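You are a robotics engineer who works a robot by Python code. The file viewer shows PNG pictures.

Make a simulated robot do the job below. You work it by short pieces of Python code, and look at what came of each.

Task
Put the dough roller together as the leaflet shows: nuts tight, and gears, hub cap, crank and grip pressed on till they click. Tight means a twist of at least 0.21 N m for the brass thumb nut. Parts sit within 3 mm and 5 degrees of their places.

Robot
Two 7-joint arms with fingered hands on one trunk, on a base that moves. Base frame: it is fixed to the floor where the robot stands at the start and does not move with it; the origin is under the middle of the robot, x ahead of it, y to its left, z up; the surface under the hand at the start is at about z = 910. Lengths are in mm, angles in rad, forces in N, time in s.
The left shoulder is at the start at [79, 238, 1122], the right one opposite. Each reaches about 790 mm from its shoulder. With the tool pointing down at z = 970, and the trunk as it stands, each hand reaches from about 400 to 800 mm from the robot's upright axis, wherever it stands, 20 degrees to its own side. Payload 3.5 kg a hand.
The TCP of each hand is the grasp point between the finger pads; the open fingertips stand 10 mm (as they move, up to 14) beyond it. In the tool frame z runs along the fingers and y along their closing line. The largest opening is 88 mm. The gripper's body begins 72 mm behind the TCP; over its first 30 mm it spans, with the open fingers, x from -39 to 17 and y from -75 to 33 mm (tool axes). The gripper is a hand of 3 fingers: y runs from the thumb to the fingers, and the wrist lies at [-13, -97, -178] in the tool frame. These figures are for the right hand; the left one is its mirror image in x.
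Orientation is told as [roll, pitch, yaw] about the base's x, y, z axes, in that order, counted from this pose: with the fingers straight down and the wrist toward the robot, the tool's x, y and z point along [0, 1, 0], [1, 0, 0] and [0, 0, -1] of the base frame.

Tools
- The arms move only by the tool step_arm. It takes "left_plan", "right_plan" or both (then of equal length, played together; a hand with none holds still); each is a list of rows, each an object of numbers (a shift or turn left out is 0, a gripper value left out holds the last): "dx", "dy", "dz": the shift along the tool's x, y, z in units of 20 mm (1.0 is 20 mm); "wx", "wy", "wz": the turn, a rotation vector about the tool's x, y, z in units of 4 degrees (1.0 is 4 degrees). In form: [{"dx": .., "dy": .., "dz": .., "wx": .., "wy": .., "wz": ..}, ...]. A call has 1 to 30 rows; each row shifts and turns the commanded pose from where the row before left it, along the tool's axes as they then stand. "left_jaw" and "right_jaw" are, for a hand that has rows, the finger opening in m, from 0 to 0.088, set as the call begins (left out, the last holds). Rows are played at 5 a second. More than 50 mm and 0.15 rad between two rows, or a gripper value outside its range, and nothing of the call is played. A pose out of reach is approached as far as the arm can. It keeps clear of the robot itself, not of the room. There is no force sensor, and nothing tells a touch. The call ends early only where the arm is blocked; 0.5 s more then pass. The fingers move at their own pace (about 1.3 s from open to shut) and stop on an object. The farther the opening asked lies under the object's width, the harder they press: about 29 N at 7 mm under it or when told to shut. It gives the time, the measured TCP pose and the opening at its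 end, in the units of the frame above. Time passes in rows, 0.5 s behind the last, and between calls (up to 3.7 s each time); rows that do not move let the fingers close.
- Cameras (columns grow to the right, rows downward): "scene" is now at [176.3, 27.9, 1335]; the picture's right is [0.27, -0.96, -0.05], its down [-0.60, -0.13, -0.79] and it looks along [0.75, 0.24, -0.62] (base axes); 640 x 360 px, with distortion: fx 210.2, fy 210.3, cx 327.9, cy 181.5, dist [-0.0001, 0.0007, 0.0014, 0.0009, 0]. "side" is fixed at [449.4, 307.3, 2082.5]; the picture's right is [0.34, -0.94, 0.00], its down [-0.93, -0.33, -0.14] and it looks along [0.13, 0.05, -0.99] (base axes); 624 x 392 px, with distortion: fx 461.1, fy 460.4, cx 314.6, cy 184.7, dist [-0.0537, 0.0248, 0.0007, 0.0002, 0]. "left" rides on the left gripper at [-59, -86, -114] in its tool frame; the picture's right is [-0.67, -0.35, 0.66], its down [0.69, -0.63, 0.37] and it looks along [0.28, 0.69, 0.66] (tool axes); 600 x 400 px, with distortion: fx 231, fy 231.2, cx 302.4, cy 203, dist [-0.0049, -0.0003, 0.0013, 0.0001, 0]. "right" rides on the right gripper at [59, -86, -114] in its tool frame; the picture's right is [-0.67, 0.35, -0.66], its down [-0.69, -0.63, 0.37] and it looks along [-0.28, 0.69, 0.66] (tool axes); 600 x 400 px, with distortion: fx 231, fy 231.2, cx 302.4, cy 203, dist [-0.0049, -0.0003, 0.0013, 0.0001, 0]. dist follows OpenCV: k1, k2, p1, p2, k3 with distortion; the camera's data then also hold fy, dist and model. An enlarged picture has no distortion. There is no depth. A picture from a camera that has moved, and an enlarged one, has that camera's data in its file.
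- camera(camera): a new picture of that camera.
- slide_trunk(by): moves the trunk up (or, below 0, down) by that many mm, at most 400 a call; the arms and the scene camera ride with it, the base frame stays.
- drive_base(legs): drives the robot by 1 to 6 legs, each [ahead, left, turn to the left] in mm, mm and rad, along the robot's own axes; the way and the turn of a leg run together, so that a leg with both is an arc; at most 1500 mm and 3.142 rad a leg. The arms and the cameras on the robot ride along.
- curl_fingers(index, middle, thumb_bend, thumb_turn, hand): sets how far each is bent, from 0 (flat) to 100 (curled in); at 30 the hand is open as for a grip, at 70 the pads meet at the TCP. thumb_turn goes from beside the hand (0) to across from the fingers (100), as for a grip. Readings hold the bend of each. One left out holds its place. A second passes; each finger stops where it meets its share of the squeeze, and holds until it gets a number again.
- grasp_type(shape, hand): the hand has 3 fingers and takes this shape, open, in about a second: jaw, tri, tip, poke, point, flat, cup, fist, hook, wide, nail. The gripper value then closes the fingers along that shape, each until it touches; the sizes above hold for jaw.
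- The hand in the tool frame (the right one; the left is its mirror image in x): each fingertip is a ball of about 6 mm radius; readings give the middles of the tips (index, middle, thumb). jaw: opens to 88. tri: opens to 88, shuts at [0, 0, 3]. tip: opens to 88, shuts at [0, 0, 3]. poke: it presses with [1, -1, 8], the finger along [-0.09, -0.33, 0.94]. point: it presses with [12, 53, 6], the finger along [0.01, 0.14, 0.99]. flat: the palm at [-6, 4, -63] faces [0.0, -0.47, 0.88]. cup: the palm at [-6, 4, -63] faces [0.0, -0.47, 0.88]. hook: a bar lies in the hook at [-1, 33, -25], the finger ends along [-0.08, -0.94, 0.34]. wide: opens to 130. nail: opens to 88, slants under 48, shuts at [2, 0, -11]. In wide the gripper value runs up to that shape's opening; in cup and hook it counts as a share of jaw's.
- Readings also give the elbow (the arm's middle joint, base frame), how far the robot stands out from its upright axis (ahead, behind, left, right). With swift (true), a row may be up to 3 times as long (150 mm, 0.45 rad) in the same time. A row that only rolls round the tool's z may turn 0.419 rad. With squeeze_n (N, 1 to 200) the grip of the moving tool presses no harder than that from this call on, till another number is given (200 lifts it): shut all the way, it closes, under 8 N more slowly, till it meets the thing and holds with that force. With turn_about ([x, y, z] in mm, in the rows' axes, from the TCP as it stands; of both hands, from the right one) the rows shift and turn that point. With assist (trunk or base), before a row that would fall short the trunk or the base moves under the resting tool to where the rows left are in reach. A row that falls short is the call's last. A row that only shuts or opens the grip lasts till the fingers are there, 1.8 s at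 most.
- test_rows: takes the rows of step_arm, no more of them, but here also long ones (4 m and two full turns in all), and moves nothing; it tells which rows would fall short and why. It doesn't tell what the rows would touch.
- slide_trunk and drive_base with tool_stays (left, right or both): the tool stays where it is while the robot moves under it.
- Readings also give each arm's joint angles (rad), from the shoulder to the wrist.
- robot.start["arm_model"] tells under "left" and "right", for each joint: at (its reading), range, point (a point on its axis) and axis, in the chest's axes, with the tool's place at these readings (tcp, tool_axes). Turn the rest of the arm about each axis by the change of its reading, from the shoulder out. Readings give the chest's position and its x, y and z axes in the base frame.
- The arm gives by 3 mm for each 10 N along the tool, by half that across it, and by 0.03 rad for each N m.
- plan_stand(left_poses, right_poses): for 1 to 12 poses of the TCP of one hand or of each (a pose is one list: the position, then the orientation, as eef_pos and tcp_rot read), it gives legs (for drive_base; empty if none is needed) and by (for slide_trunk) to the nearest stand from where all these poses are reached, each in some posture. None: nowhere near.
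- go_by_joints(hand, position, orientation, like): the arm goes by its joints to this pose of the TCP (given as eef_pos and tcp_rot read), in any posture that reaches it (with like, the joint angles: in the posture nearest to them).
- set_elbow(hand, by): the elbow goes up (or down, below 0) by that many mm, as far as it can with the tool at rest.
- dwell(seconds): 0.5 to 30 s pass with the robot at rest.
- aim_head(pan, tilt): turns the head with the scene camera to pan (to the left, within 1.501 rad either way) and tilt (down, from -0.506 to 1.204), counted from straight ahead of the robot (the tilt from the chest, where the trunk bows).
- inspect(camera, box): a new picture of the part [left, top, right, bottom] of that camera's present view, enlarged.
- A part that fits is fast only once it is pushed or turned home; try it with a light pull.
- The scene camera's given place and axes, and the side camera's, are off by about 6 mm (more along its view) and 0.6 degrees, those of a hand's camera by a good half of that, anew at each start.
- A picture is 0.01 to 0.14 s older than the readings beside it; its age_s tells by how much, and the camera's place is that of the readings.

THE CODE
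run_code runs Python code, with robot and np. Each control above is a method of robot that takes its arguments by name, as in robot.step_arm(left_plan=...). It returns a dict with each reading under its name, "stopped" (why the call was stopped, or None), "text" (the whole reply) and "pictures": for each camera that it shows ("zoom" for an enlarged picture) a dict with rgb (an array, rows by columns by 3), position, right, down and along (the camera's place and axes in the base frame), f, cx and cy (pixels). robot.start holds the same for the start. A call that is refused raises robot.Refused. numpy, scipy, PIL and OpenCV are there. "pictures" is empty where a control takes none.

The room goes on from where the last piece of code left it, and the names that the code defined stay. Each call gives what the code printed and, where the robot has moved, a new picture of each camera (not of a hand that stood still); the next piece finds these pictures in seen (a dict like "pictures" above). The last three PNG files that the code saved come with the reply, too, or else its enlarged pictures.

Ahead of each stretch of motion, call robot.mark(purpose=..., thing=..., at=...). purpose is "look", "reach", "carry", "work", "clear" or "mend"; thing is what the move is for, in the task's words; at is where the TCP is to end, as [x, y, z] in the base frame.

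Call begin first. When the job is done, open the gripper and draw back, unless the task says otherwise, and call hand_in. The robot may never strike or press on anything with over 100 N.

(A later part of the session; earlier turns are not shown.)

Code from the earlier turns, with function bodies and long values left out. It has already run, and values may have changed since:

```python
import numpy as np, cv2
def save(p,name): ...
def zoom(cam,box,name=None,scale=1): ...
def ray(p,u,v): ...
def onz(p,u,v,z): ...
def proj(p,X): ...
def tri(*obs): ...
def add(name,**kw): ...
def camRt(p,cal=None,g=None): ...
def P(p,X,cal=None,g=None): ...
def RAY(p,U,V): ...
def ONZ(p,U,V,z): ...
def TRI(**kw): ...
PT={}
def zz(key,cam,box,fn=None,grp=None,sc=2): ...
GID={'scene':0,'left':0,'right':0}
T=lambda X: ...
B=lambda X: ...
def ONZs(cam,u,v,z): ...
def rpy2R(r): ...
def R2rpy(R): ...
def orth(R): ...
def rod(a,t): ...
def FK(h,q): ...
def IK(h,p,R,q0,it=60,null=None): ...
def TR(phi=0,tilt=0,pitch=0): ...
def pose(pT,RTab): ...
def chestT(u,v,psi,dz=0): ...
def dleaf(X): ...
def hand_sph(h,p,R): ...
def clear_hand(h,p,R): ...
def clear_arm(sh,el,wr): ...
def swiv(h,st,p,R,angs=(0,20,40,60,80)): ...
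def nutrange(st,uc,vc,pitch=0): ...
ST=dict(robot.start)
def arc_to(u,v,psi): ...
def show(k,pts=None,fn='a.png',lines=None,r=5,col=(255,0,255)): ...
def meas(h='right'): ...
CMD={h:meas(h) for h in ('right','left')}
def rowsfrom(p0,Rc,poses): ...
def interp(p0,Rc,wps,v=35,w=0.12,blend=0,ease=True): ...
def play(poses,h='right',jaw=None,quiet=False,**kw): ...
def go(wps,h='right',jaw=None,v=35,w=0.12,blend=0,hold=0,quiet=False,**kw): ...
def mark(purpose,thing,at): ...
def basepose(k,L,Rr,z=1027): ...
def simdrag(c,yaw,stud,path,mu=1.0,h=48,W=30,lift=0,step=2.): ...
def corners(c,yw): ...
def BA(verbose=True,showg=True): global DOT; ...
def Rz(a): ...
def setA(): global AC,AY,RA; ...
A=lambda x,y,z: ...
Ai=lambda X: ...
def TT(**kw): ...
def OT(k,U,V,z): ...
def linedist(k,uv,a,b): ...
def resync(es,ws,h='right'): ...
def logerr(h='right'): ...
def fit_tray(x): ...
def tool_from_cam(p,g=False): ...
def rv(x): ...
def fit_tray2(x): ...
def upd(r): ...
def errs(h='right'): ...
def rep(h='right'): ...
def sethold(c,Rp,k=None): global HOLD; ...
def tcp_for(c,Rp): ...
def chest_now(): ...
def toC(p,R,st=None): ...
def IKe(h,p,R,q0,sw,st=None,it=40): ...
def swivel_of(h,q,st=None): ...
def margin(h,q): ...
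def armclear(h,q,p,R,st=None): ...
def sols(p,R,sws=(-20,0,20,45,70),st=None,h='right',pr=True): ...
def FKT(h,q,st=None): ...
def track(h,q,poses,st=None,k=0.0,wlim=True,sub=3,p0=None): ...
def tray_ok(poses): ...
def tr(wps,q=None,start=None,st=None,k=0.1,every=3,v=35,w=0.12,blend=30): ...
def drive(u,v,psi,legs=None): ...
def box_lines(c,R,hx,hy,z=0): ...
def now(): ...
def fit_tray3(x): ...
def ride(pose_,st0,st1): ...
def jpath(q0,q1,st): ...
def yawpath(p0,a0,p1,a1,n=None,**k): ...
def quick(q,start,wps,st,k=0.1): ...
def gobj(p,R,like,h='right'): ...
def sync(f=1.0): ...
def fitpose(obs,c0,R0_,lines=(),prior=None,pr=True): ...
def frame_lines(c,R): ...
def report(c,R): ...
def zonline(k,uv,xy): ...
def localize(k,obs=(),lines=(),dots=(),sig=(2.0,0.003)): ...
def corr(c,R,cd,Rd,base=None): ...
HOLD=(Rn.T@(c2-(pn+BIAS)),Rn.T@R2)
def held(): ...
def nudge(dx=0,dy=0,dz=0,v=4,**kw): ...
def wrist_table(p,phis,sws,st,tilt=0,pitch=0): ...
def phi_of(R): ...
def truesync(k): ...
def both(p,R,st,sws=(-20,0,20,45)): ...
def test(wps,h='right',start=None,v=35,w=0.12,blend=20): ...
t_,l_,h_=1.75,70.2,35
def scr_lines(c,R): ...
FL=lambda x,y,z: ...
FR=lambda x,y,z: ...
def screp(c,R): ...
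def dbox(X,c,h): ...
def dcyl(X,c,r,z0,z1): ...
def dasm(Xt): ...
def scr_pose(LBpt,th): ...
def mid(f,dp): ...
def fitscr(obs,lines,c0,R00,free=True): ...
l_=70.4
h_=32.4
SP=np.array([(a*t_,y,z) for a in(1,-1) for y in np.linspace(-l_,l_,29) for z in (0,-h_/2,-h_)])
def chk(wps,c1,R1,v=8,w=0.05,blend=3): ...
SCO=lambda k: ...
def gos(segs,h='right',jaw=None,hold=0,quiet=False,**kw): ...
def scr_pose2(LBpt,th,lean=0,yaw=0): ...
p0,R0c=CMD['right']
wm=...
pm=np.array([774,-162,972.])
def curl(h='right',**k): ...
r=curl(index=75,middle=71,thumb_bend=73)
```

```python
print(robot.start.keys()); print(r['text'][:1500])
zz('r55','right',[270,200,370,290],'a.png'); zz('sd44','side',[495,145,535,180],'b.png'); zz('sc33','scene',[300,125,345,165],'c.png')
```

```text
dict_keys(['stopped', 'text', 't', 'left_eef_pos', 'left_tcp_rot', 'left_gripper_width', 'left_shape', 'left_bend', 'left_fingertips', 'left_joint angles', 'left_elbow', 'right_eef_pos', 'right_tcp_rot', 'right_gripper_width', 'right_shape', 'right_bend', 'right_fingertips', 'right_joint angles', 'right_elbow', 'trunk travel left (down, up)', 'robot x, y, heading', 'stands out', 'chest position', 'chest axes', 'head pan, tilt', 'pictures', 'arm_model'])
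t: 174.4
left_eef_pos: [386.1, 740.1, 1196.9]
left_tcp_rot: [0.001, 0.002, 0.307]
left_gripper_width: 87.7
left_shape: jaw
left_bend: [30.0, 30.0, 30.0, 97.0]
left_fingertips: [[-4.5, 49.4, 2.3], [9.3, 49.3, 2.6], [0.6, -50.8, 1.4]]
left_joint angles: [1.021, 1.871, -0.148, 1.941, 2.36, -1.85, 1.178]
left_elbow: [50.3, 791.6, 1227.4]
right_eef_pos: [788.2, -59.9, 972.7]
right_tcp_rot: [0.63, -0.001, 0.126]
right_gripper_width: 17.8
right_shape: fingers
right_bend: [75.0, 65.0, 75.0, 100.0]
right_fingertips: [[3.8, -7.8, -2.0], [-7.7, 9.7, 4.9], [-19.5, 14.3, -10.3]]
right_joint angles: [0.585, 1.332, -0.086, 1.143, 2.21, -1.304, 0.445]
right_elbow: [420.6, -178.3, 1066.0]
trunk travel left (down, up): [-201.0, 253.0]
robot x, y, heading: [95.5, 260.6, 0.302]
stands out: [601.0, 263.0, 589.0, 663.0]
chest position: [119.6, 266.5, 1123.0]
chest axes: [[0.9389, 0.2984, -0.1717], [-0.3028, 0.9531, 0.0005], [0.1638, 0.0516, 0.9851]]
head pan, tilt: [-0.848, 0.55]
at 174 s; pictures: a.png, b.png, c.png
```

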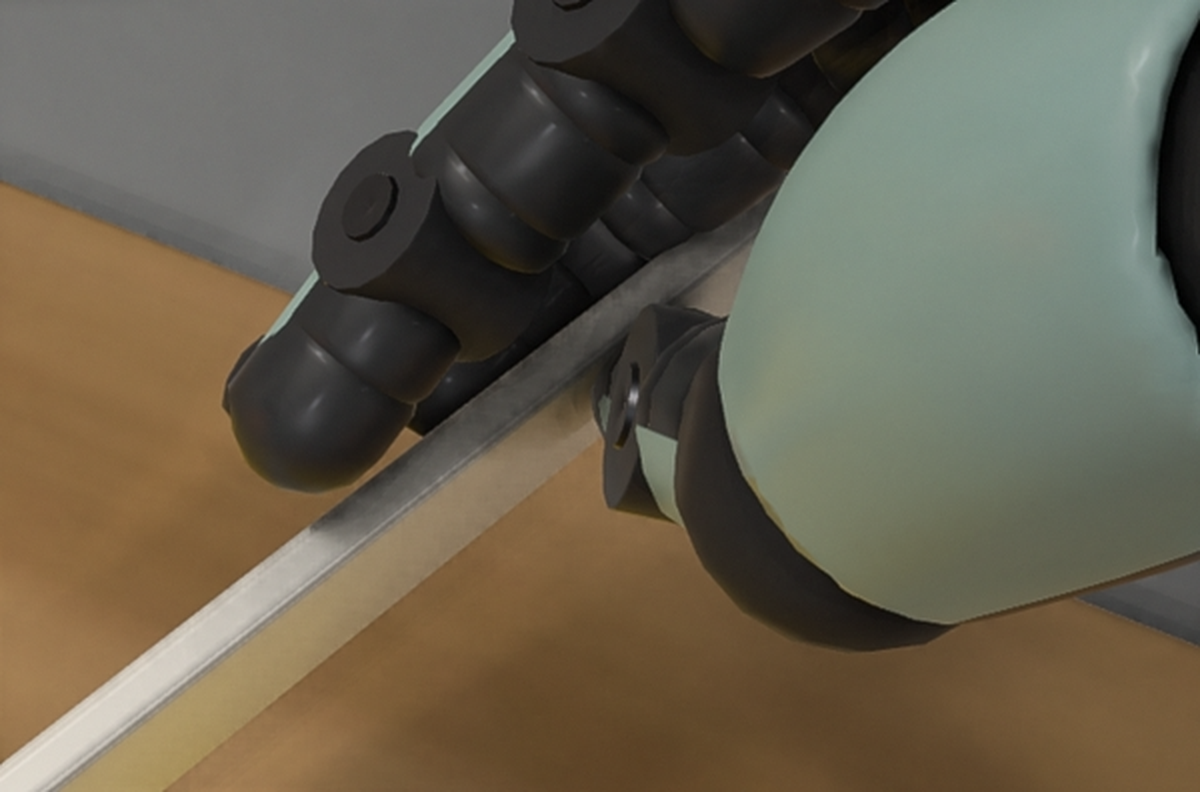

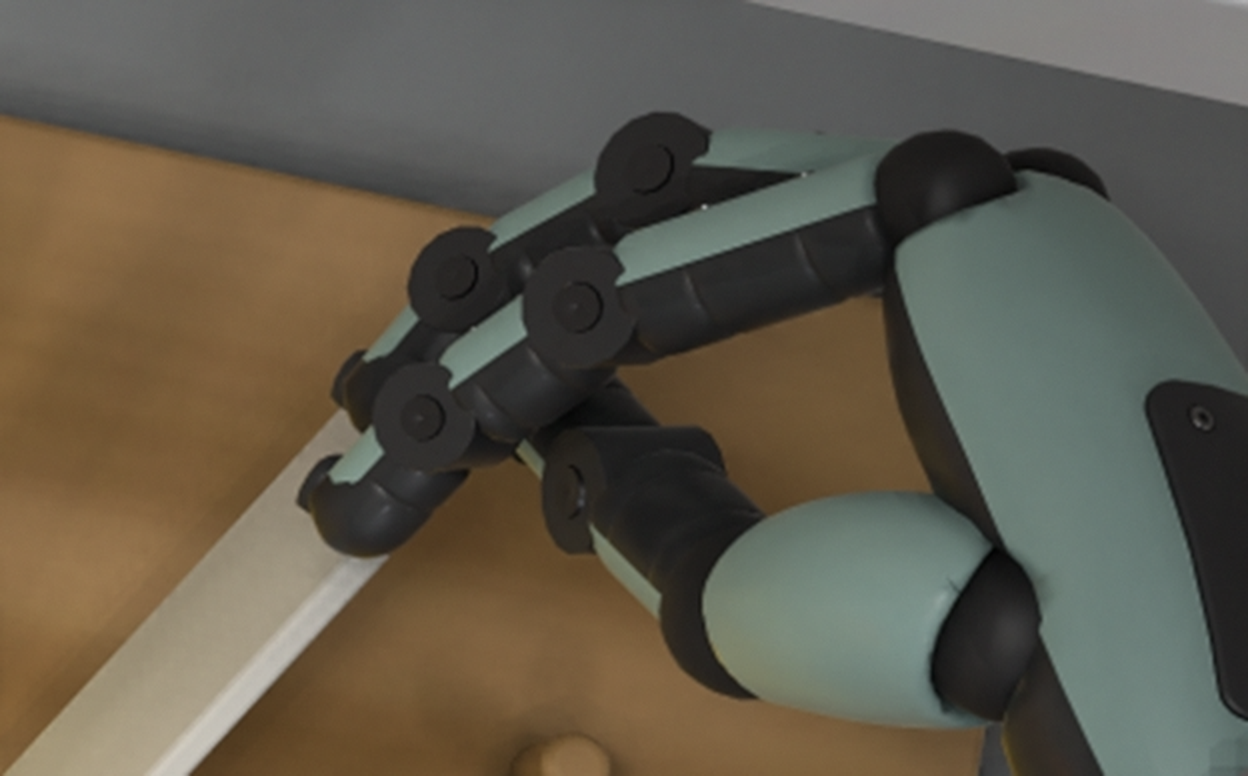

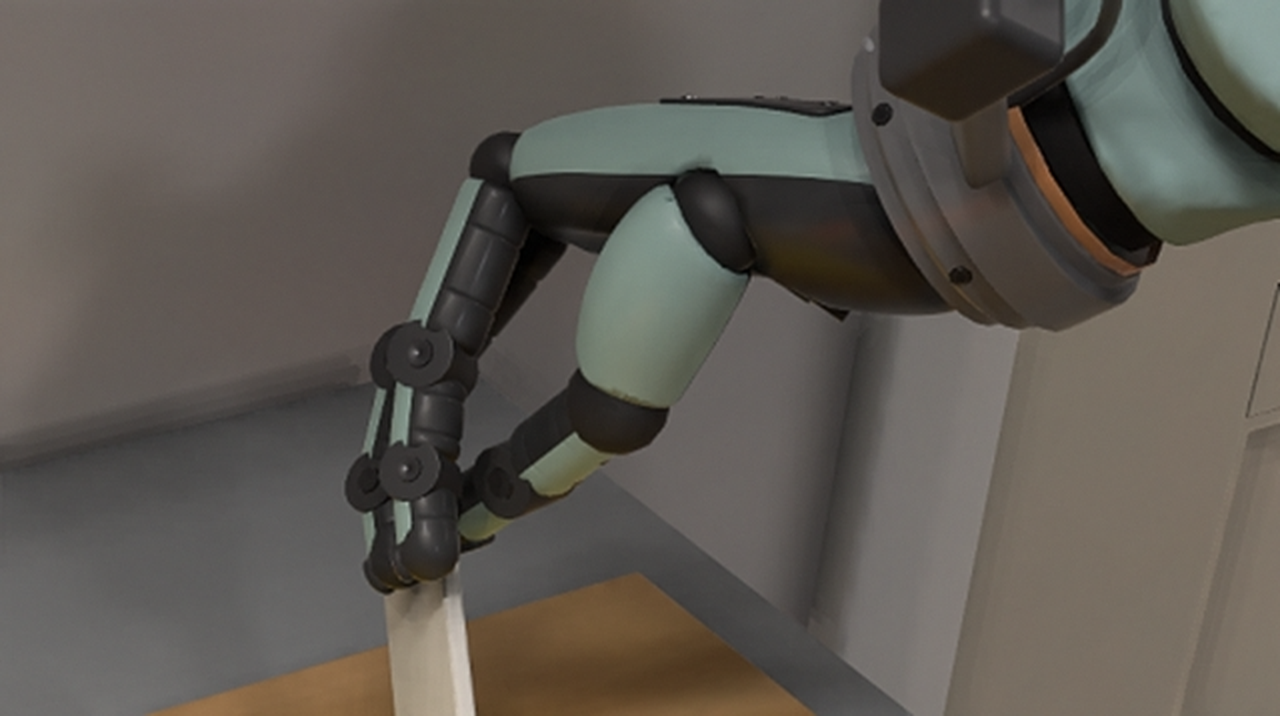

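```python
localize('r54',obs=[('r54',(317,155),T(PT['bAf']))],dots=[('sd43',(804,525))])
localize('sc32',obs=[('sc32',(52,446),T(PT['bAf'])),('sc32',(103,595),T(PT['bAn'])),('sc32',(533,547),T(PT['grip'])),('sc32',(817,600),T(PT['bBf']))])
print('pegs',TT(r54=(275,306),sd43=(87,267),sc32=(169,497)),TT(r54=(841,556),sd43=(648,386),sc32=(492,395)))
p,R=tool_from_cam('r54',True)
c5,R5=fitpose([('r54',(200,729),(t_,l_,0)),('r54',(209,745),(-t_,l_,0)),('r54',(303,712),(-t_,l_,-h_)),('sd43',(261,543),(t_,l_,-h_)),('sd43',(302,563),(t_,l_,0)),('sd43',(313,570),(-t_,l_,0)),('sc32',(395,556),(t_,l_,-h_)),('sc32',(429,503),(-t_,l_,0))],p+R@HOLD[0],R@HOLD[1],
 lines=[('r54',(700,337),(t_,l_,0),(t_,-l_,0)),('r54',(715,349),(-t_,l_,0),(-t_,-l_,0)),('r54',(700,389),(-t_,l_,-h_),(-t_,-l_,-h_)),('sd43',(541,233),(t_,l_,-h_),(t_,-l_,-h_)),('sd43',(566,294),(-t_,l_,0),(-t_,-l_,0)),('sc32',(374,330),(t_,l_,-h_),(t_,-l_,-h_)),('sc32',(409,325),(-t_,l_,0),(-t_,-l_,0))])
def screpT(c,R):
    d=R[:,1]; n=R[:,0]; print('  yaw',round(np.degrees(np.arctan2(-d[0],d[1])),1),'left end up',round(np.degrees(np.arcsin(d[2])),1),'lean',round(-np.degrees(np.arcsin(n[2])),1),{k:(c+R@np.array(x)).round(1).tolist() for k,x in dict(LB=(0,l_,-h_),LT=(0,l_,0),RB=(0,-l_,-h_),RT=(0,-l_,0)).items()})
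screpT(c5,R5); sethold(c5,R5,'r54'); print('tcp',p)
for n,x in list(zip('IMT',ST['right_fingertips']))+[('I70',(5,6,3)),('M70',(-9,6,3)),('T70',(0,-7,3))]: print(n,(HOLD[1].T@(np.array(x)-HOLD[0])).round(1),(p+R@x).round(1))
show('sd43',fn='a.png',lines=scr_lines(c5,R5))
```

```text
loc [-1.4 -0.1 -0.4] [-0.01, -0.03, -0.02] res [ 0. -0.  0. -0.]
loc [-0.6  0.1  0.7] [0.02, 0.02, 0.02] res [-0.  0. -1.  0.  1. -2. -0.  1.]
pegs (array([755. , -54.8, 928. ]), 0.51) (array([ 754.6, -204.8,  927.5]), 0.3)
fit [ 744.2 -151.4  965.1] [-10.66, -0.21, -4.25] sd [0.1, 0.09, 0.21, 0.22, 0.19, 0.08] res [-0. -3.  0.  3. -1.  1.  0. -2.  2. -1.  1.  1. -1.  3.  0.  2.  0.  1. -1. -1. -0.  1. -0.]
  yaw 60.7 left end up -12.0 lean -10.2 {'LB': [692.8, -115.9, 919.3], 'LT': [684.2, -117.8, 950.5], 'RB': [813.0, -183.2, 948.6], 'RT': [804.3, -185.1, 979.8]}
tcp [ 774.8 -160.   972.6]
I [  6.4 -25.    5.1] [ 767.  -158.1  976.4]
M [  7.4 -39.9 -11.1] [ 784.5 -163.4  964.1]
T [ -5.8 -53.7  -6.1] [ 789.1 -181.9  969.4]
I70 [ 15.4 -34.2  -2. ] [ 780.9 -154.2  973.1]
M70 [  4.  -37.9  -9.2] [ 780.8 -165.5  964.9]
T70 [  5.5 -24.4  -1.1] [ 767.9 -158.2  970.1]
at 174 s; pictures: a.png
```

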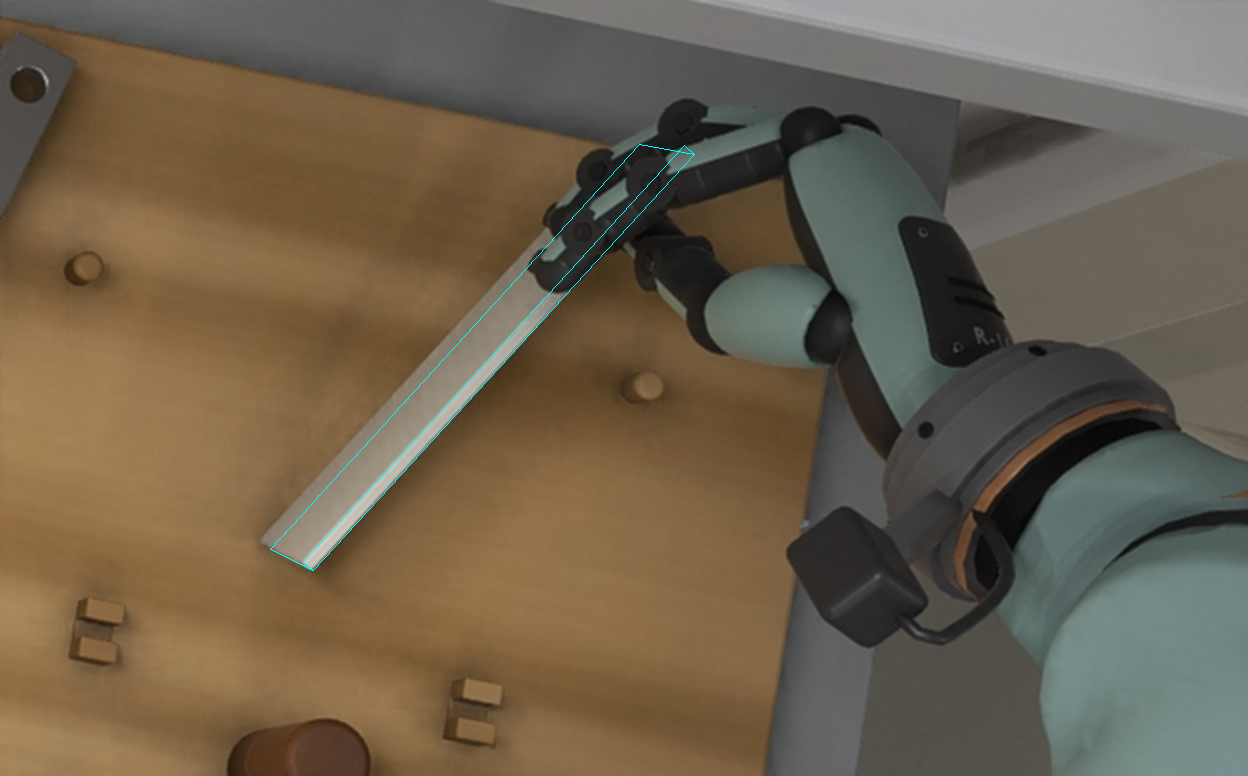

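```python
r=curl(index=69)
p0,R0c=CMD['right']
gos([([(p0+[0,-14,-23],R0c)],7,0.05,0),([(p0+[0,-14,-32],R0c)],3,0.05,0)])
print(ST['right_bend'],ST['right_fingertips'],ST['right_shape'])
zz('r56','right',[110,150,410,400],'a.png'); zz('sd45','side',[460,140,560,220],'b.png'); zz('sc34','scene',[280,120,400,205],'c.png')
```

```text
175.6 [68.0, 72.0, 70.0, 100.0] [[4.9, 6.8, 4.1], [-9.5, 3.3, 1.8], [-8.5, -6.8, 1.6]] 5.0 None
t=177.7 right cmd [ 774. -176.  940.] err [ 0.5  1.3 -0.8] [0.04, 0.02, -0.13] eeferr [-0.6  1.7 -0.3] w 4.4 elb [ 393. -229. 1053.] q [0.56, 1.28, -0.07, 1.07, 2.2, -1.3, 0.35] 
[68.0, 72.0, 70.0, 100.0] [[4.9, 6.8, 4.1], [-9.5, 3.3, 1.8], [-7.7, -6.0, 2.4]] fingers
at 178 s; pictures: scene, right, side, a.png, b.png, c.png
```

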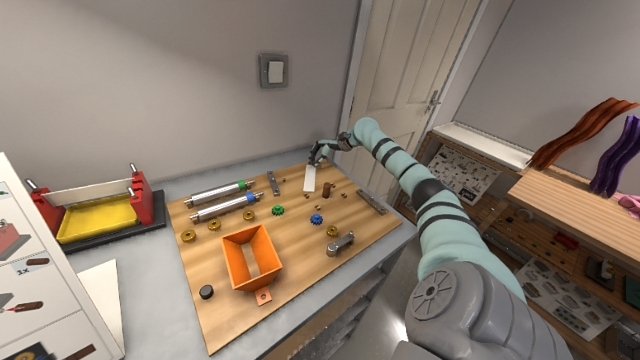

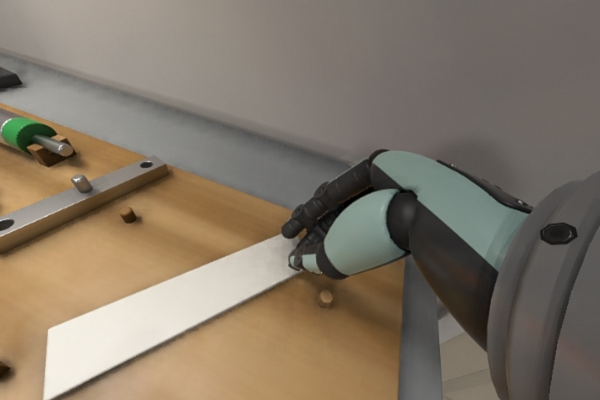

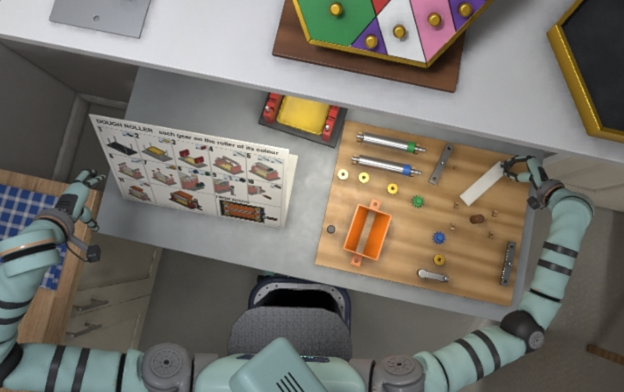

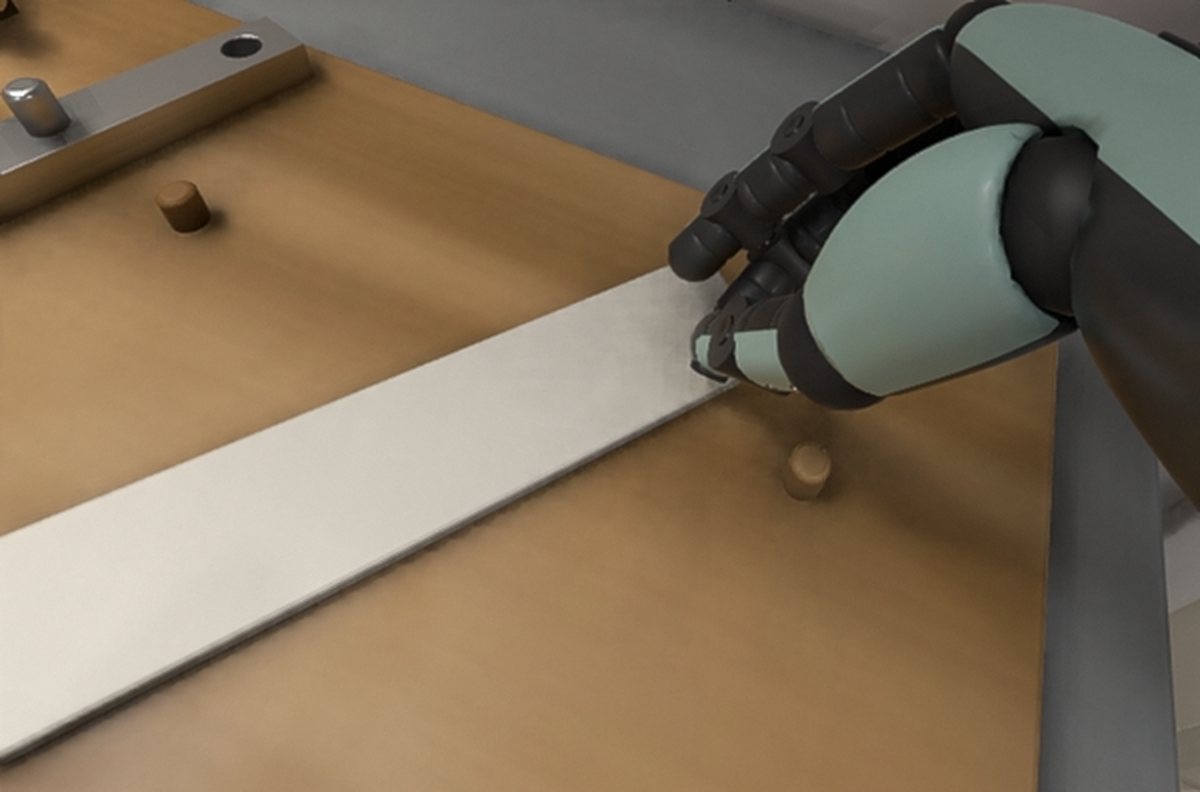

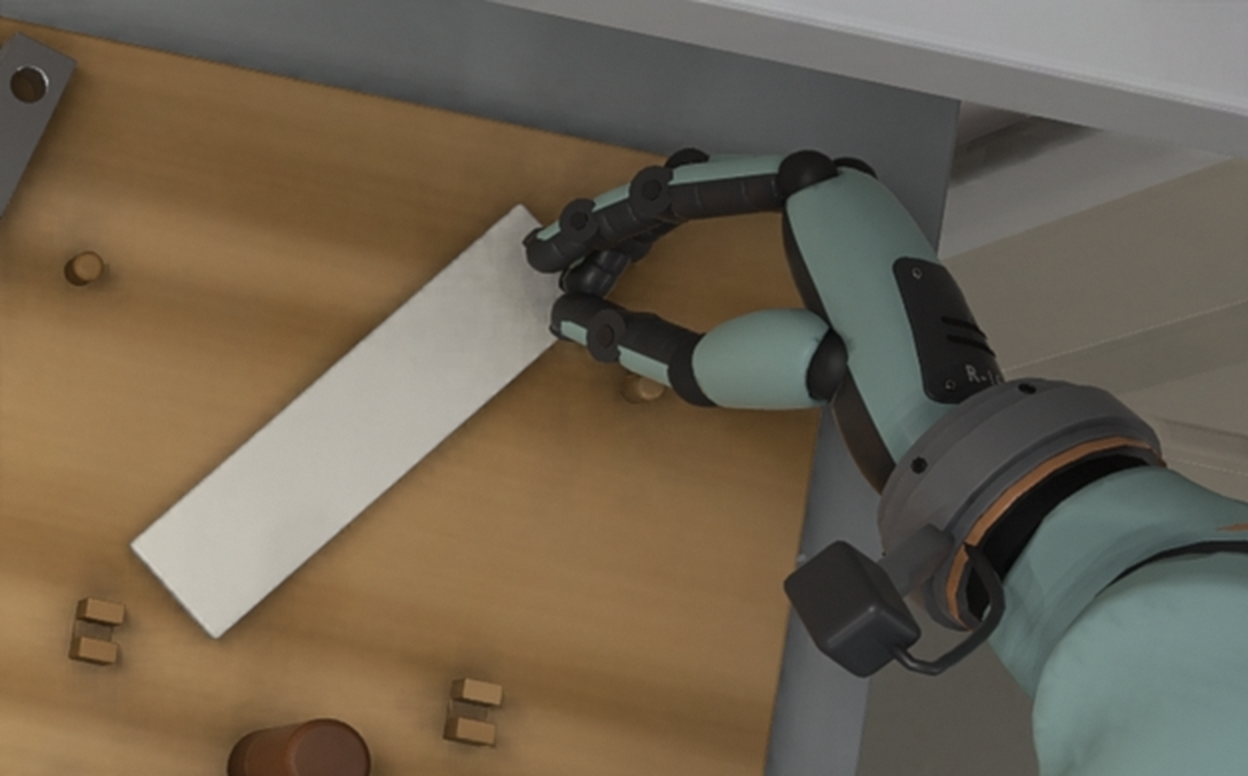

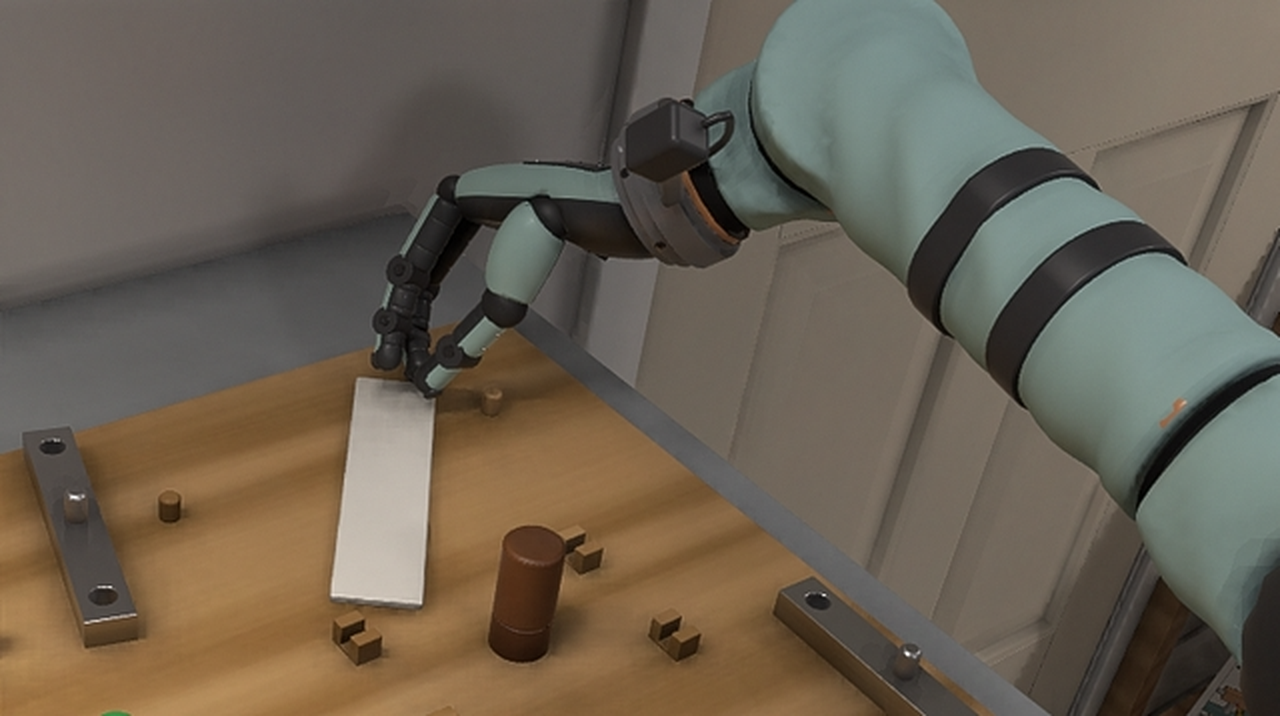

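```python
cor=[OT('sd45',*uv,923.2) for uv in [(131,546),(216,639),(520,204)]]
print(cor,np.linalg.norm(cor[0]-cor[1]),np.linalg.norm(cor[0]-cor[2]))
dl=(cor[0]-cor[2]);dl/=np.linalg.norm(dl); cF=(cor[1]+cor[2])/2; print('centre',cF,'long-arm azimuth',np.degrees(np.arctan2(dl[1],dl[0])))
print('board right',[OT('sd45',*uv,919.7) for uv in [(816,420),(763,770)]],[OT('sd35',*uv,919.7) for uv in [(1190,5),(1072,770)]])
print('table right',[OT('sd45',*uv,910) for uv in [(960,101),(941,240),(868,690),(855,770)]],[OT('sd35',*uv,910) for uv in [(1247,250),(1177,770)]])
print('blocks',[OT('sd45',*uv,927) for uv in [(102,612),(95,650),(478,692),(470,732)]])
print(robot.start['arm_model']['right']['range'])
zz('sd46','side',[470,190,590,330],'a.png'); zz('r57','right',[30,300,130,400],'b.png'); zz('sc35','scene',[298,160,322,196],'c.png')
```

```text
[array([684.4, -79.9, 923.2]), array([ 664.8, -105.9,  923.2]), array([ 796.8, -165.6,  923.2])] 32.57675175162579 141.30951742063888
centre [ 730.8 -135.7  923.2] long-arm azimuth 142.64841630995443
board right [array([ 756.5, -252.9,  919.7]), array([ 661.6, -253.2,  919.7])] [array([ 764.1, -253.8,  919.7]), array([ 584.4, -253.9,  919.7])]
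table right [array([ 853.3, -282. ,  910. ]), array([ 814.4, -282.6,  910. ]), array([ 690. , -281.4,  910. ]), array([ 668.2, -281.2,  910. ])] [array([ 712.3, -279.6,  910. ]), array([ 590.3, -281.6,  910. ])]
blocks [array([665. , -74.3, 927. ]), array([654.7, -74.2, 927. ]), array([ 665. , -174.1,  927. ]), array([ 654.2, -173.7,  927. ])]
[[-1.15192, 2.96706], [-0.40143, 2.56563], [-2.56563, 2.56563], [0.03491, 2.51327], [-2.86234, 2.86234], [-2.86234, 2.86234], [-3.00197, 3.00197]]
at 178 s; pictures: a.png, b.png, c.png
```

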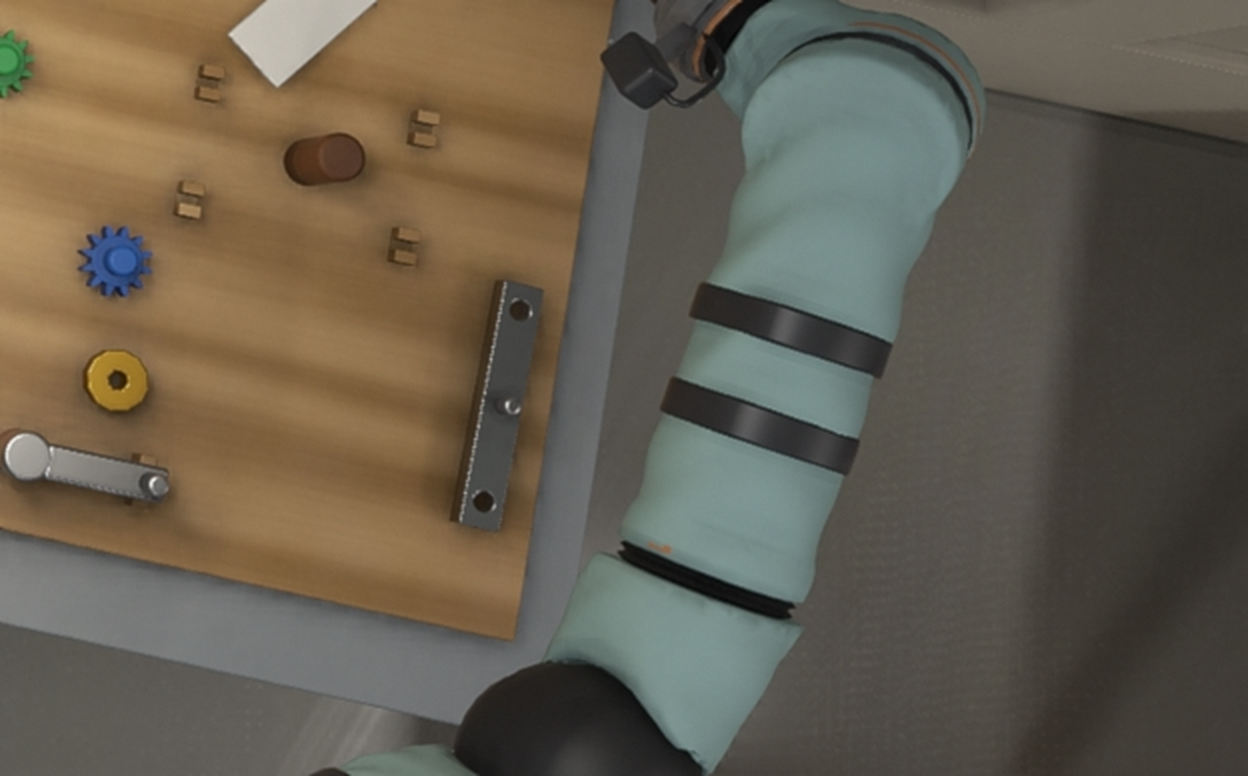

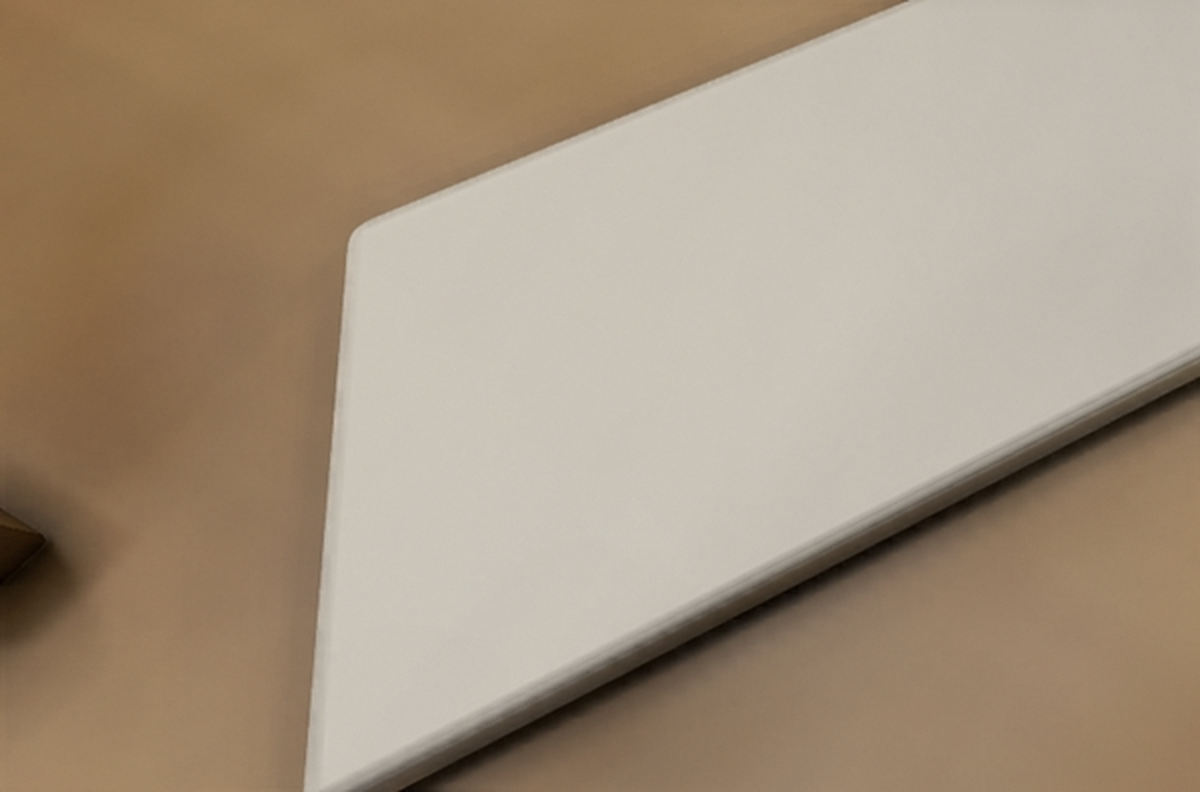

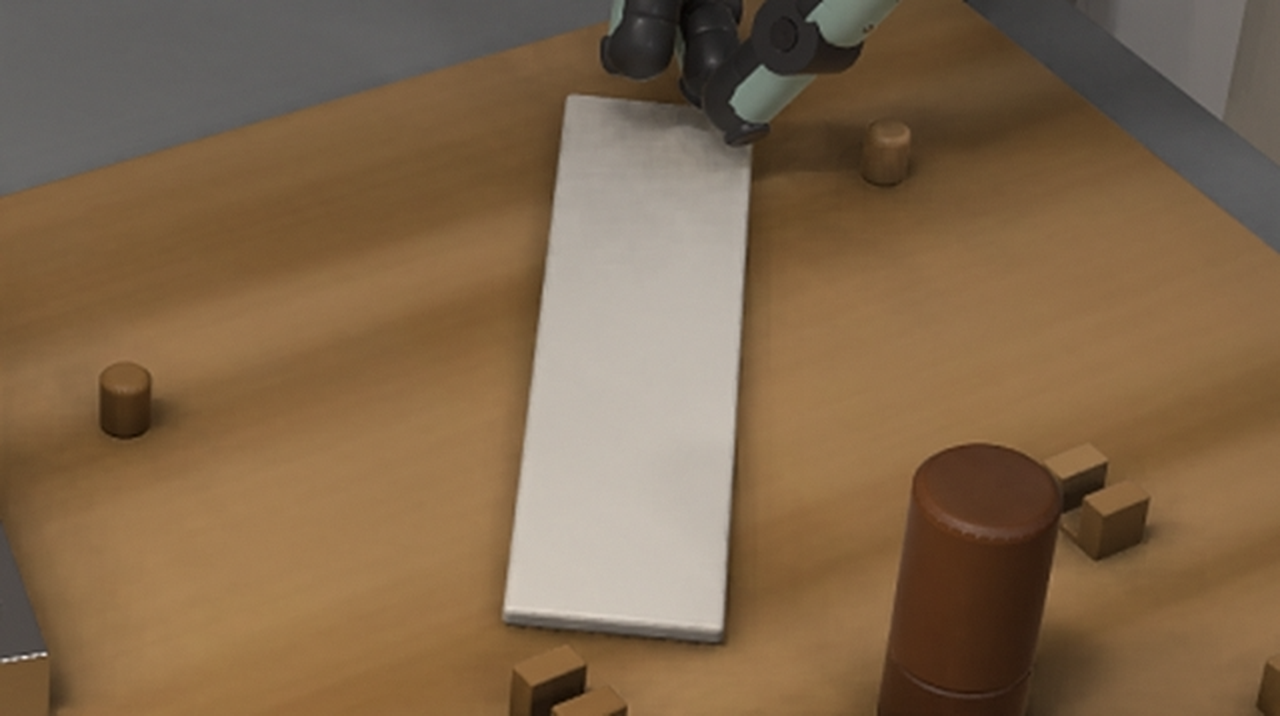

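```python
def Rface(a,tau):
    # plate flat, long arm at azimuth a, thumb on top
    ze=np.radians(a+90-tau); z=np.array([np.cos(ze),np.sin(ze),0]); y=np.array([0,0,-1.]); return np.c_[np.cross(y,z),y,z]
print('pick'); both(np.array([731,-136,922.]),TR(52.6),None,sws=(-30,0,30,60))
print('pick flipped'); both(np.array([731,-136,922.]),TR(-127.4),None,sws=(-30,0,30,60))
for a in (90,70):
  for uc in (700,640):
    c=np.array([uc,-246,922.]); d=np.array([np.cos(np.radians(a)),np.sin(np.radians(a)),0]); up=np.array([d[1],-d[0],0])
    print('a',a,'uc',uc); 
    for ph in (a-90,a+90): print('  place phi',ph); both(c,TR(ph),None,sws=(-30,0,30,60))
    pt=c-47*d+4*up; print('  face',pt,'wrist',pt+Rface(a,28)@[-13,-97,-178]); both(pt,Rface(a,28),None,sws=(-30,0,30,60))
```

```text
pick
     +  -30:[0.6, 1.2, 0.0, 1.3, -2.1, 1.7, 1.8] c31 | 0:[0.7, 1.5, -0.5, 1.3, -1.5, 1.3, 1.9] c109 | 30:[1.6, 1.6, -1.8, 1.3, -0.8, 1.0, 1.7] c114 | 60:[2.2, 1.4, -2.8, 1.3, -0.1, 0.9, 1.3] c114 |
     -  -30:[0.6, 1.2, 0.0, 1.3, 2.1, -1.7, -0.3] c31 | 0:[0.7, 1.5, -0.5, 1.3, 2.4, -1.3, -0.5] c109 | 30:[1.6, 1.6, -1.8, 1.3, 2.8, -1.0, -0.9] c114 | 60:[2.2, 1.4, -2.8, 1.3, -2.7, -0.9, -1.4] c114 |
pick flipped
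     +  -30:- | 0:[1.3, 1.1, -1.1, 1.1, 2.9, 3.0, -2.0] c65 | 30:[1.7, 1.2, -1.8, 1.1, -2.3, 2.3, -1.4] c65 | 60:[2.0, 1.0, -2.5, 1.1, -1.6, 1.9, -1.2] c65 |
     -  -30:- | 0:[1.3, 1.1, -1.1, 1.1, 2.6, -3.0, -2.3] c65 | 30:[1.7, 1.2, -1.8, 1.1, 2.5, -2.3, -2.9] c65 | 60:[2.0, 1.0, -2.5, 1.1, 2.7, -1.9, 3.1] c65 |
a 90 uc 700
  place phi 0
     +  -30:[0.2, 1.2, 0.4, 1.5, -2.5, 1.5, 2.8] c27 | 0:[0.0, 1.5, 0.1, 1.5, -2.0, 1.1, 3.0] c111 | 30:[1.3, 1.9, -1.6, 1.6, -1.5, 0.6, -3.1] c114 | 60:[2.6, 1.5, 3.0, 1.5, -0.3, 0.2, 2.4] c114 |
     -  -30:[0.2, 1.2, 0.4, 1.5, 1.6, -1.5, 0.5] c27 | 0:[0.0, 1.5, 0.1, 1.5, 1.7, -1.1, 0.5] c111 | 30:[1.3, 1.9, -1.6, 1.6, 1.9, -0.6, 0.3] c114 | 60:[2.6, 1.5, 3.0, 1.5, 3.0, -0.2, -0.6] c114 |
  place phi 180
     +  -30:- | 0:- | 30:- | 60:- |
     -  -30:- | 0:- | 30:- | 60:- |
  face [ 704. -293.  922.] wrist [ 855.1 -388.  1019. ]
     +  -30:- | 0:- | 30:- | 60:- |
     -  -30:- | 0:- | 30:- | 60:- |
a 90 uc 640
  place phi 0
     +  -30:[-0.1, 1.1, 0.6, 1.8, -2.5, 1.6, 2.8] c45 | 0:[-0.4, 1.5, 0.5, 1.7, -2.0, 1.1, 3.1] c112 | 30:[-1.6, 1.8, 1.3, 1.7, -1.6, 0.6, -3.0] c114 | 60:[-0.0, 2.3, -0.6, 1.8, -0.3, 0.2, 2.5] c114 |
     -  -30:[-0.1, 1.1, 0.6, 1.8, 1.6, -1.6, 0.6] c45 | 0:[-0.4, 1.5, 0.5, 1.7, 1.7, -1.1, 0.5] c112 | 30:[1.5, 2.1, -1.8, 1.8, 1.8, -0.5, 0.4] c114 | 60:[3.0, 1.6, 2.6, 1.7, 3.1, -0.1, -0.8] c114 |
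  place phi 180
     +  -30:- | 0:- | 30:[1.5, 1.4, -1.7, 0.9, -2.2, 2.5, -1.1] c114 | 60:[1.9, 1.3, -2.5, 0.9, -1.5, 2.1, -1.0] c114 |
     -  -30:- | 0:- | 30:[1.5, 1.4, -1.7, 0.9, 3.0, -2.5, -2.2] c114 | 60:[1.9, 1.3, -2.5, 0.9, -3.1, -2.1, -2.6] c114 |
  face [ 644. -293.  922.] wrist [ 795.1 -388.  1019. ]
     +  -30:- | 0:- | 30:- | 60:- |
     -  -30:- | 0:- | 30:- | 60:- |
a 70 uc 700
  place phi -20
     +  -30:[0.2, 1.2, 0.3, 1.6, -2.8, 1.6, -3.1] c22 | 0:[0.1, 1.5, 0.1, 1.6, -2.3, 1.2, -2.7] c111 | 30:[2.2, 1.9, -2.4, 1.7, -2.0, 0.7, -2.4] c114 | 60:[2.6, 1.5, 3.0, 1.6, -1.7, 0.3, -2.1] c114 |
     -  -30:[0.2, 1.2, 0.3, 1.6, 1.3, -1.6, 1.0] c22 | 0:[0.1, 1.5, 0.1, 1.6, 1.5, -1.2, 1.1] c111 | 30:- | 60:[2.6, 1.5, 3.0, 1.6, 1.5, -0.3, 1.2] c114 |
  place phi 160
     +  -30:- | 0:- | 30:- | 60:- |
     -  -30:- | 0:- | 30:- | 60:- |
  face [ 687.7 -291.5  922. ] wrist [ 797.1 -432.5 1019. ]
     +  -30:- | 0:- | 30:- | 60:- |
     -  -30:- | 0:- | 30:- | 60:- |
a 70 uc 640
  place phi -20
     +  -30:[-0.0, 1.1, 0.5, 1.9, -2.8, 1.7, -3.1] c32 | 0:[-0.4, 1.5, 0.5, 1.8, -2.4, 1.2, -2.7] c112 | 30:[-1.7, 1.8, 1.5, 1.8, -2.1, 0.7, -2.3] c114 | 60:[-0.1, 2.3, -0.5, 1.9, -1.9, 0.3, -1.9] c114 |
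     -  -30:[-0.0, 1.1, 0.5, 1.9, 1.4, -1.7, 1.0] c32 | 0:[-0.4, 1.5, 0.5, 1.8, 1.4, -1.2, 1.1] c112 | 30:[-1.7, 1.8, 1.5, 1.8, 1.4, -0.7, 1.2] c114 | 60:[-0.1, 2.3, -0.5, 1.9, 1.4, -0.3, 1.3] c114 |
  place phi 160
     +  -30:- | 0:- | 30:[1.5, 1.4, -1.7, 0.8, -2.0, 2.6, -0.9] c114 | 60:[1.8, 1.3, -2.4, 0.8, -1.4, 2.3, -0.8] c114 |
     -  -30:- | 0:- | 30:- | 60:[1.8, 1.3, -2.4, 0.8, -2.9, -2.3, -2.3] c114 |
  face [ 627.7 -291.5  922. ] wrist [ 737.1 -432.5 1019. ]
     +  -30:- | 0:- | 30:- | 60:- |
     -  -30:- | 0:- | 30:- | 60:- |
at 178 s; pictures: none, as the robot has not moved
```

```python
def Rface(a,tau,beta=0):
    ze=np.radians(a+90-tau); z=np.array([np.cos(ze),np.sin(ze),0]); y=np.array([0,0,-1.]); R=np.c_[np.cross(y,z),y,z]
    d=np.array([np.cos(np.radians(a)),np.sin(np.radians(a)),0]); 
    for s in (1,-1):
        R_=rv(d*beta*s)@R
        if R_[2,2]<=1e-9: return R_
for nm,c,aa in [('grip',np.array([633.3,-126,966.5]),(-20,0,25,45)),('hopper',np.array([580,110,966.5]),(83,))]:
  for a in aa:
    d=np.array([np.cos(np.radians(a)),np.sin(np.radians(a)),0]); up=np.array([d[1],-d[0],0])
    print(nm,'a',a); 
    print('  place phi',a+90); both(c,TR(a+90),None,sws=(-20,0,25,50))
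    pt=c-32*d+4*up; R=Rface(a,35,14); print('  face',pt,'wrist',pt+R@[-13,-97,-178]); both(pt,R,None,sws=(-20,0,25,50))
```

```text
grip a -20
  place phi 70
     +  -20:[0.2, 1.4, 0.2, 1.6, -1.8, 1.8, 1.7] c76 | 0:[0.1, 1.6, 0.1, 1.6, -1.4, 1.5, 1.7] c135 | 25:- | 50:[2.8, 1.6, 3.0, 1.6, -0.4, 1.0, 1.2] c158 |
     -  -20:[0.2, 1.4, 0.2, 1.6, 2.5, -1.8, -0.4] c76 | 0:[0.1, 1.6, 0.1, 1.6, 2.6, -1.5, -0.6] c135 | 25:- | 50:[2.8, 1.6, 3.0, 1.6, -3.0, -1.0, -1.4] c158 |
  face [ 601.9 -118.8  966.5] wrist [ 458.  -184.3 1094.1]
     +  -20:[-0.4, 1.1, 0.7, 2.2, -2.1, 1.3, -0.6] c77 | 0:[-0.8, 1.3, 0.8, 2.2, -1.9, 0.9, -0.5] c108 | 25:[-1.5, 1.6, 1.2, 2.2, -1.6, 0.4, -0.4] c108 | 50:[0.6, 2.3, -1.2, 2.3, 0.2, 0.1, -1.8] c108 |
     -  -20:[-0.4, 1.1, 0.7, 2.2, 1.8, -1.3, -3.0] c77 | 0:[-0.8, 1.3, 0.8, 2.2, 1.7, -0.9, -3.1] c108 | 25:[-1.5, 1.6, 1.2, 2.2, 1.8, -0.4, 3.0] c108 | 50:[-2.6, 1.5, 2.0, 2.2, -2.5, -0.1, 0.9] c108 |
grip a 0
  place phi 90
     +  -20:[0.4, 1.4, 0.1, 1.5, -1.9, 2.1, 1.2] c71 | 0:[0.5, 1.6, -0.3, 1.5, -1.5, 1.8, 1.2] c130 | 25:[1.8, 1.8, -1.9, 1.5, -1.0, 1.5, 1.1] c158 | 50:[2.5, 1.5, -3.0, 1.5, -0.5, 1.3, 0.8] c159 |
     -  -20:[0.4, 1.4, 0.1, 1.5, 2.7, -2.1, -0.5] c71 | 0:[0.5, 1.6, -0.3, 1.5, 2.8, -1.8, -0.8] c130 | 25:[1.8, 1.8, -1.9, 1.5, 3.0, -1.5, -1.2] c158 | 50:[2.5, 1.5, -3.0, 1.5, -2.9, -1.3, -1.6] c158 |
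  face [ 601.3 -130.   966.5] wrist [ 488.6 -240.8 1094.1]
     +  -20:[-0.4, 1.1, 0.7, 2.0, -1.8, 1.4, -1.3] c73 | 0:[-0.7, 1.4, 0.8, 2.0, -1.5, 1.1, -1.2] c108 | 25:[-1.4, 1.6, 1.1, 1.9, -0.9, 0.7, -1.4] c108 | 50:[0.6, 2.3, -1.2, 2.0, -0.1, 0.6, -2.1] c108 |
     -  -20:[-0.4, 1.1, 0.7, 2.0, 2.2, -1.4, 2.7] c72 | 0:[-0.7, 1.4, 0.8, 2.0, 2.3, -1.1, 2.5] c108 | 25:[-1.4, 1.6, 1.1, 1.9, 2.6, -0.7, 2.1] c108 | 50:[-2.6, 1.6, 2.0, 1.9, -2.9, -0.6, 1.3] c108 |
grip a 25
  place phi 115
     +  -20:[0.7, 1.3, -0.2, 1.3, -2.1, 2.5, 0.5] c78 | 0:[0.9, 1.5, -0.6, 1.3, -1.7, 2.2, 0.7] c130 | 25:[1.7, 1.7, -1.8, 1.4, -1.2, 1.9, 0.6] c158 | 50:[2.3, 1.5, -2.7, 1.3, -0.8, 1.7, 0.4] c158 |
     -  -20:[0.7, 1.3, -0.2, 1.3, 3.0, -2.5, -0.6] c78 | 0:[0.9, 1.5, -0.6, 1.3, 3.0, -2.2, -1.0] c130 | 25:[1.7, 1.7, -1.8, 1.4, 3.1, -1.9, -1.4] c158 | 50:[2.3, 1.5, -2.7, 1.3, -2.9, -1.7, -1.7] c158 |
  face [ 606.  -143.1  966.5] wrist [ 550.6 -291.2 1094.1]
     +  -20:[-0.1, 1.3, 0.5, 1.6, -1.7, 1.8, -2.0] c66 | 0:[-0.4, 1.5, 0.5, 1.6, -1.4, 1.5, -2.0] c108 | 25:[-0.9, 1.8, 0.7, 1.6, -0.9, 1.3, -2.1] c108 | 50:[0.2, 2.1, -0.7, 1.6, -0.3, 1.2, -2.5] c108 |
     -  -20:[-0.1, 1.3, 0.5, 1.6, 2.5, -1.8, 2.3] c66 | 0:[-0.4, 1.5, 0.5, 1.6, 2.7, -1.5, 2.1] c108 | 25:[-0.9, 1.8, 0.7, 1.6, 3.0, -1.3, 1.7] c108 | 50:[-3.1, 1.7, 2.5, 1.6, -2.9, -1.1, 1.3] c108 |
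grip a 45
  place phi 135
     +  -20:- | 0:[1.0, 1.5, -0.8, 1.3, -1.9, 2.5, 0.2] c130 | 25:[1.7, 1.6, -1.8, 1.3, -1.4, 2.1, 0.2] c158 | 50:[2.2, 1.4, -2.6, 1.3, -1.0, 1.9, 0.1] c159 |
     -  -20:- | 0:[1.0, 1.5, -0.8, 1.3, -3.1, -2.5, -1.0] c130 | 25:[1.7, 1.6, -1.8, 1.3, -3.1, -2.1, -1.5] c158 | 50:[2.2, 1.4, -2.6, 1.3, -2.9, -1.9, -1.8] c158 |
  face [ 613.5 -151.5  966.5] wrist [ 612.1 -309.5 1094.1]
     +  -20:[0.2, 1.3, 0.2, 1.3, -1.9, 2.2, -2.5] c59 | 0:[0.1, 1.5, 0.0, 1.3, -1.5, 1.9, -2.5] c107 | 25:[0.4, 1.8, -0.6, 1.3, -1.0, 1.7, -2.6] c108 | 50:[-1.0, 2.1, 0.5, 1.2, -0.6, 1.6, -2.8] c108 |
     -  -20:[0.2, 1.3, 0.2, 1.3, 2.8, -2.2, 2.2] c59 | 0:[0.1, 1.5, 0.0, 1.3, 2.9, -1.9, 1.9] c107 | 25:[0.4, 1.8, -0.6, 1.3, -3.1, -1.7, 1.6] c108 | 50:[-1.0, 2.1, 0.5, 1.2, -2.8, -1.6, 1.3] c108 |
hopper a 83
  place phi 173
     +  -20:[1.2, 1.0, -0.7, 1.7, -2.3, 2.8, 0.2] c68 | 0:[1.5, 1.1, -1.1, 1.7, -1.8, 2.3, 0.4] c134 | 25:[1.9, 1.2, -1.8, 1.7, -1.3, 1.9, 0.4] c158 | 50:[2.3, 1.0, -2.4, 1.7, -0.9, 1.7, 0.2] c158 |
     -  -20:[1.2, 1.0, -0.7, 1.7, -3.0, -2.8, -0.5] c68 | 0:[1.5, 1.1, -1.1, 1.7, 3.0, -2.3, -1.0] c134 | 25:[1.9, 1.2, -1.8, 1.7, 3.1, -1.9, -1.5] c158 | 50:[2.3, 1.0, -2.4, 1.7, -3.0, -1.7, -1.9] c158 |
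  face [580.1  77.8 966.5] wrist [ 676.3  -47.7 1094.1]
     +  -20:[0.8, 1.2, -0.4, 1.7, -1.9, 2.2, -2.4] c39 | 0:[1.0, 1.4, -0.8, 1.7, -1.5, 1.9, -2.4] c108 | 25:[1.7, 1.5, -1.8, 1.7, -1.0, 1.5, -2.5] c108 | 50:[2.2, 1.3, -2.5, 1.7, -0.6, 1.4, -2.8] c108 |
     -  -20:[0.8, 1.2, -0.4, 1.7, 2.8, -2.2, 2.3] c39 | 0:[1.0, 1.4, -0.8, 1.7, 2.8, -1.9, 1.9] c108 | 25:[1.7, 1.5, -1.8, 1.7, 3.0, -1.5, 1.5] c108 | 50:[2.2, 1.3, -2.5, 1.7, -3.0, -1.4, 1.1] c108 |
at 178 s; pictures: none, as the robot has not moved
```

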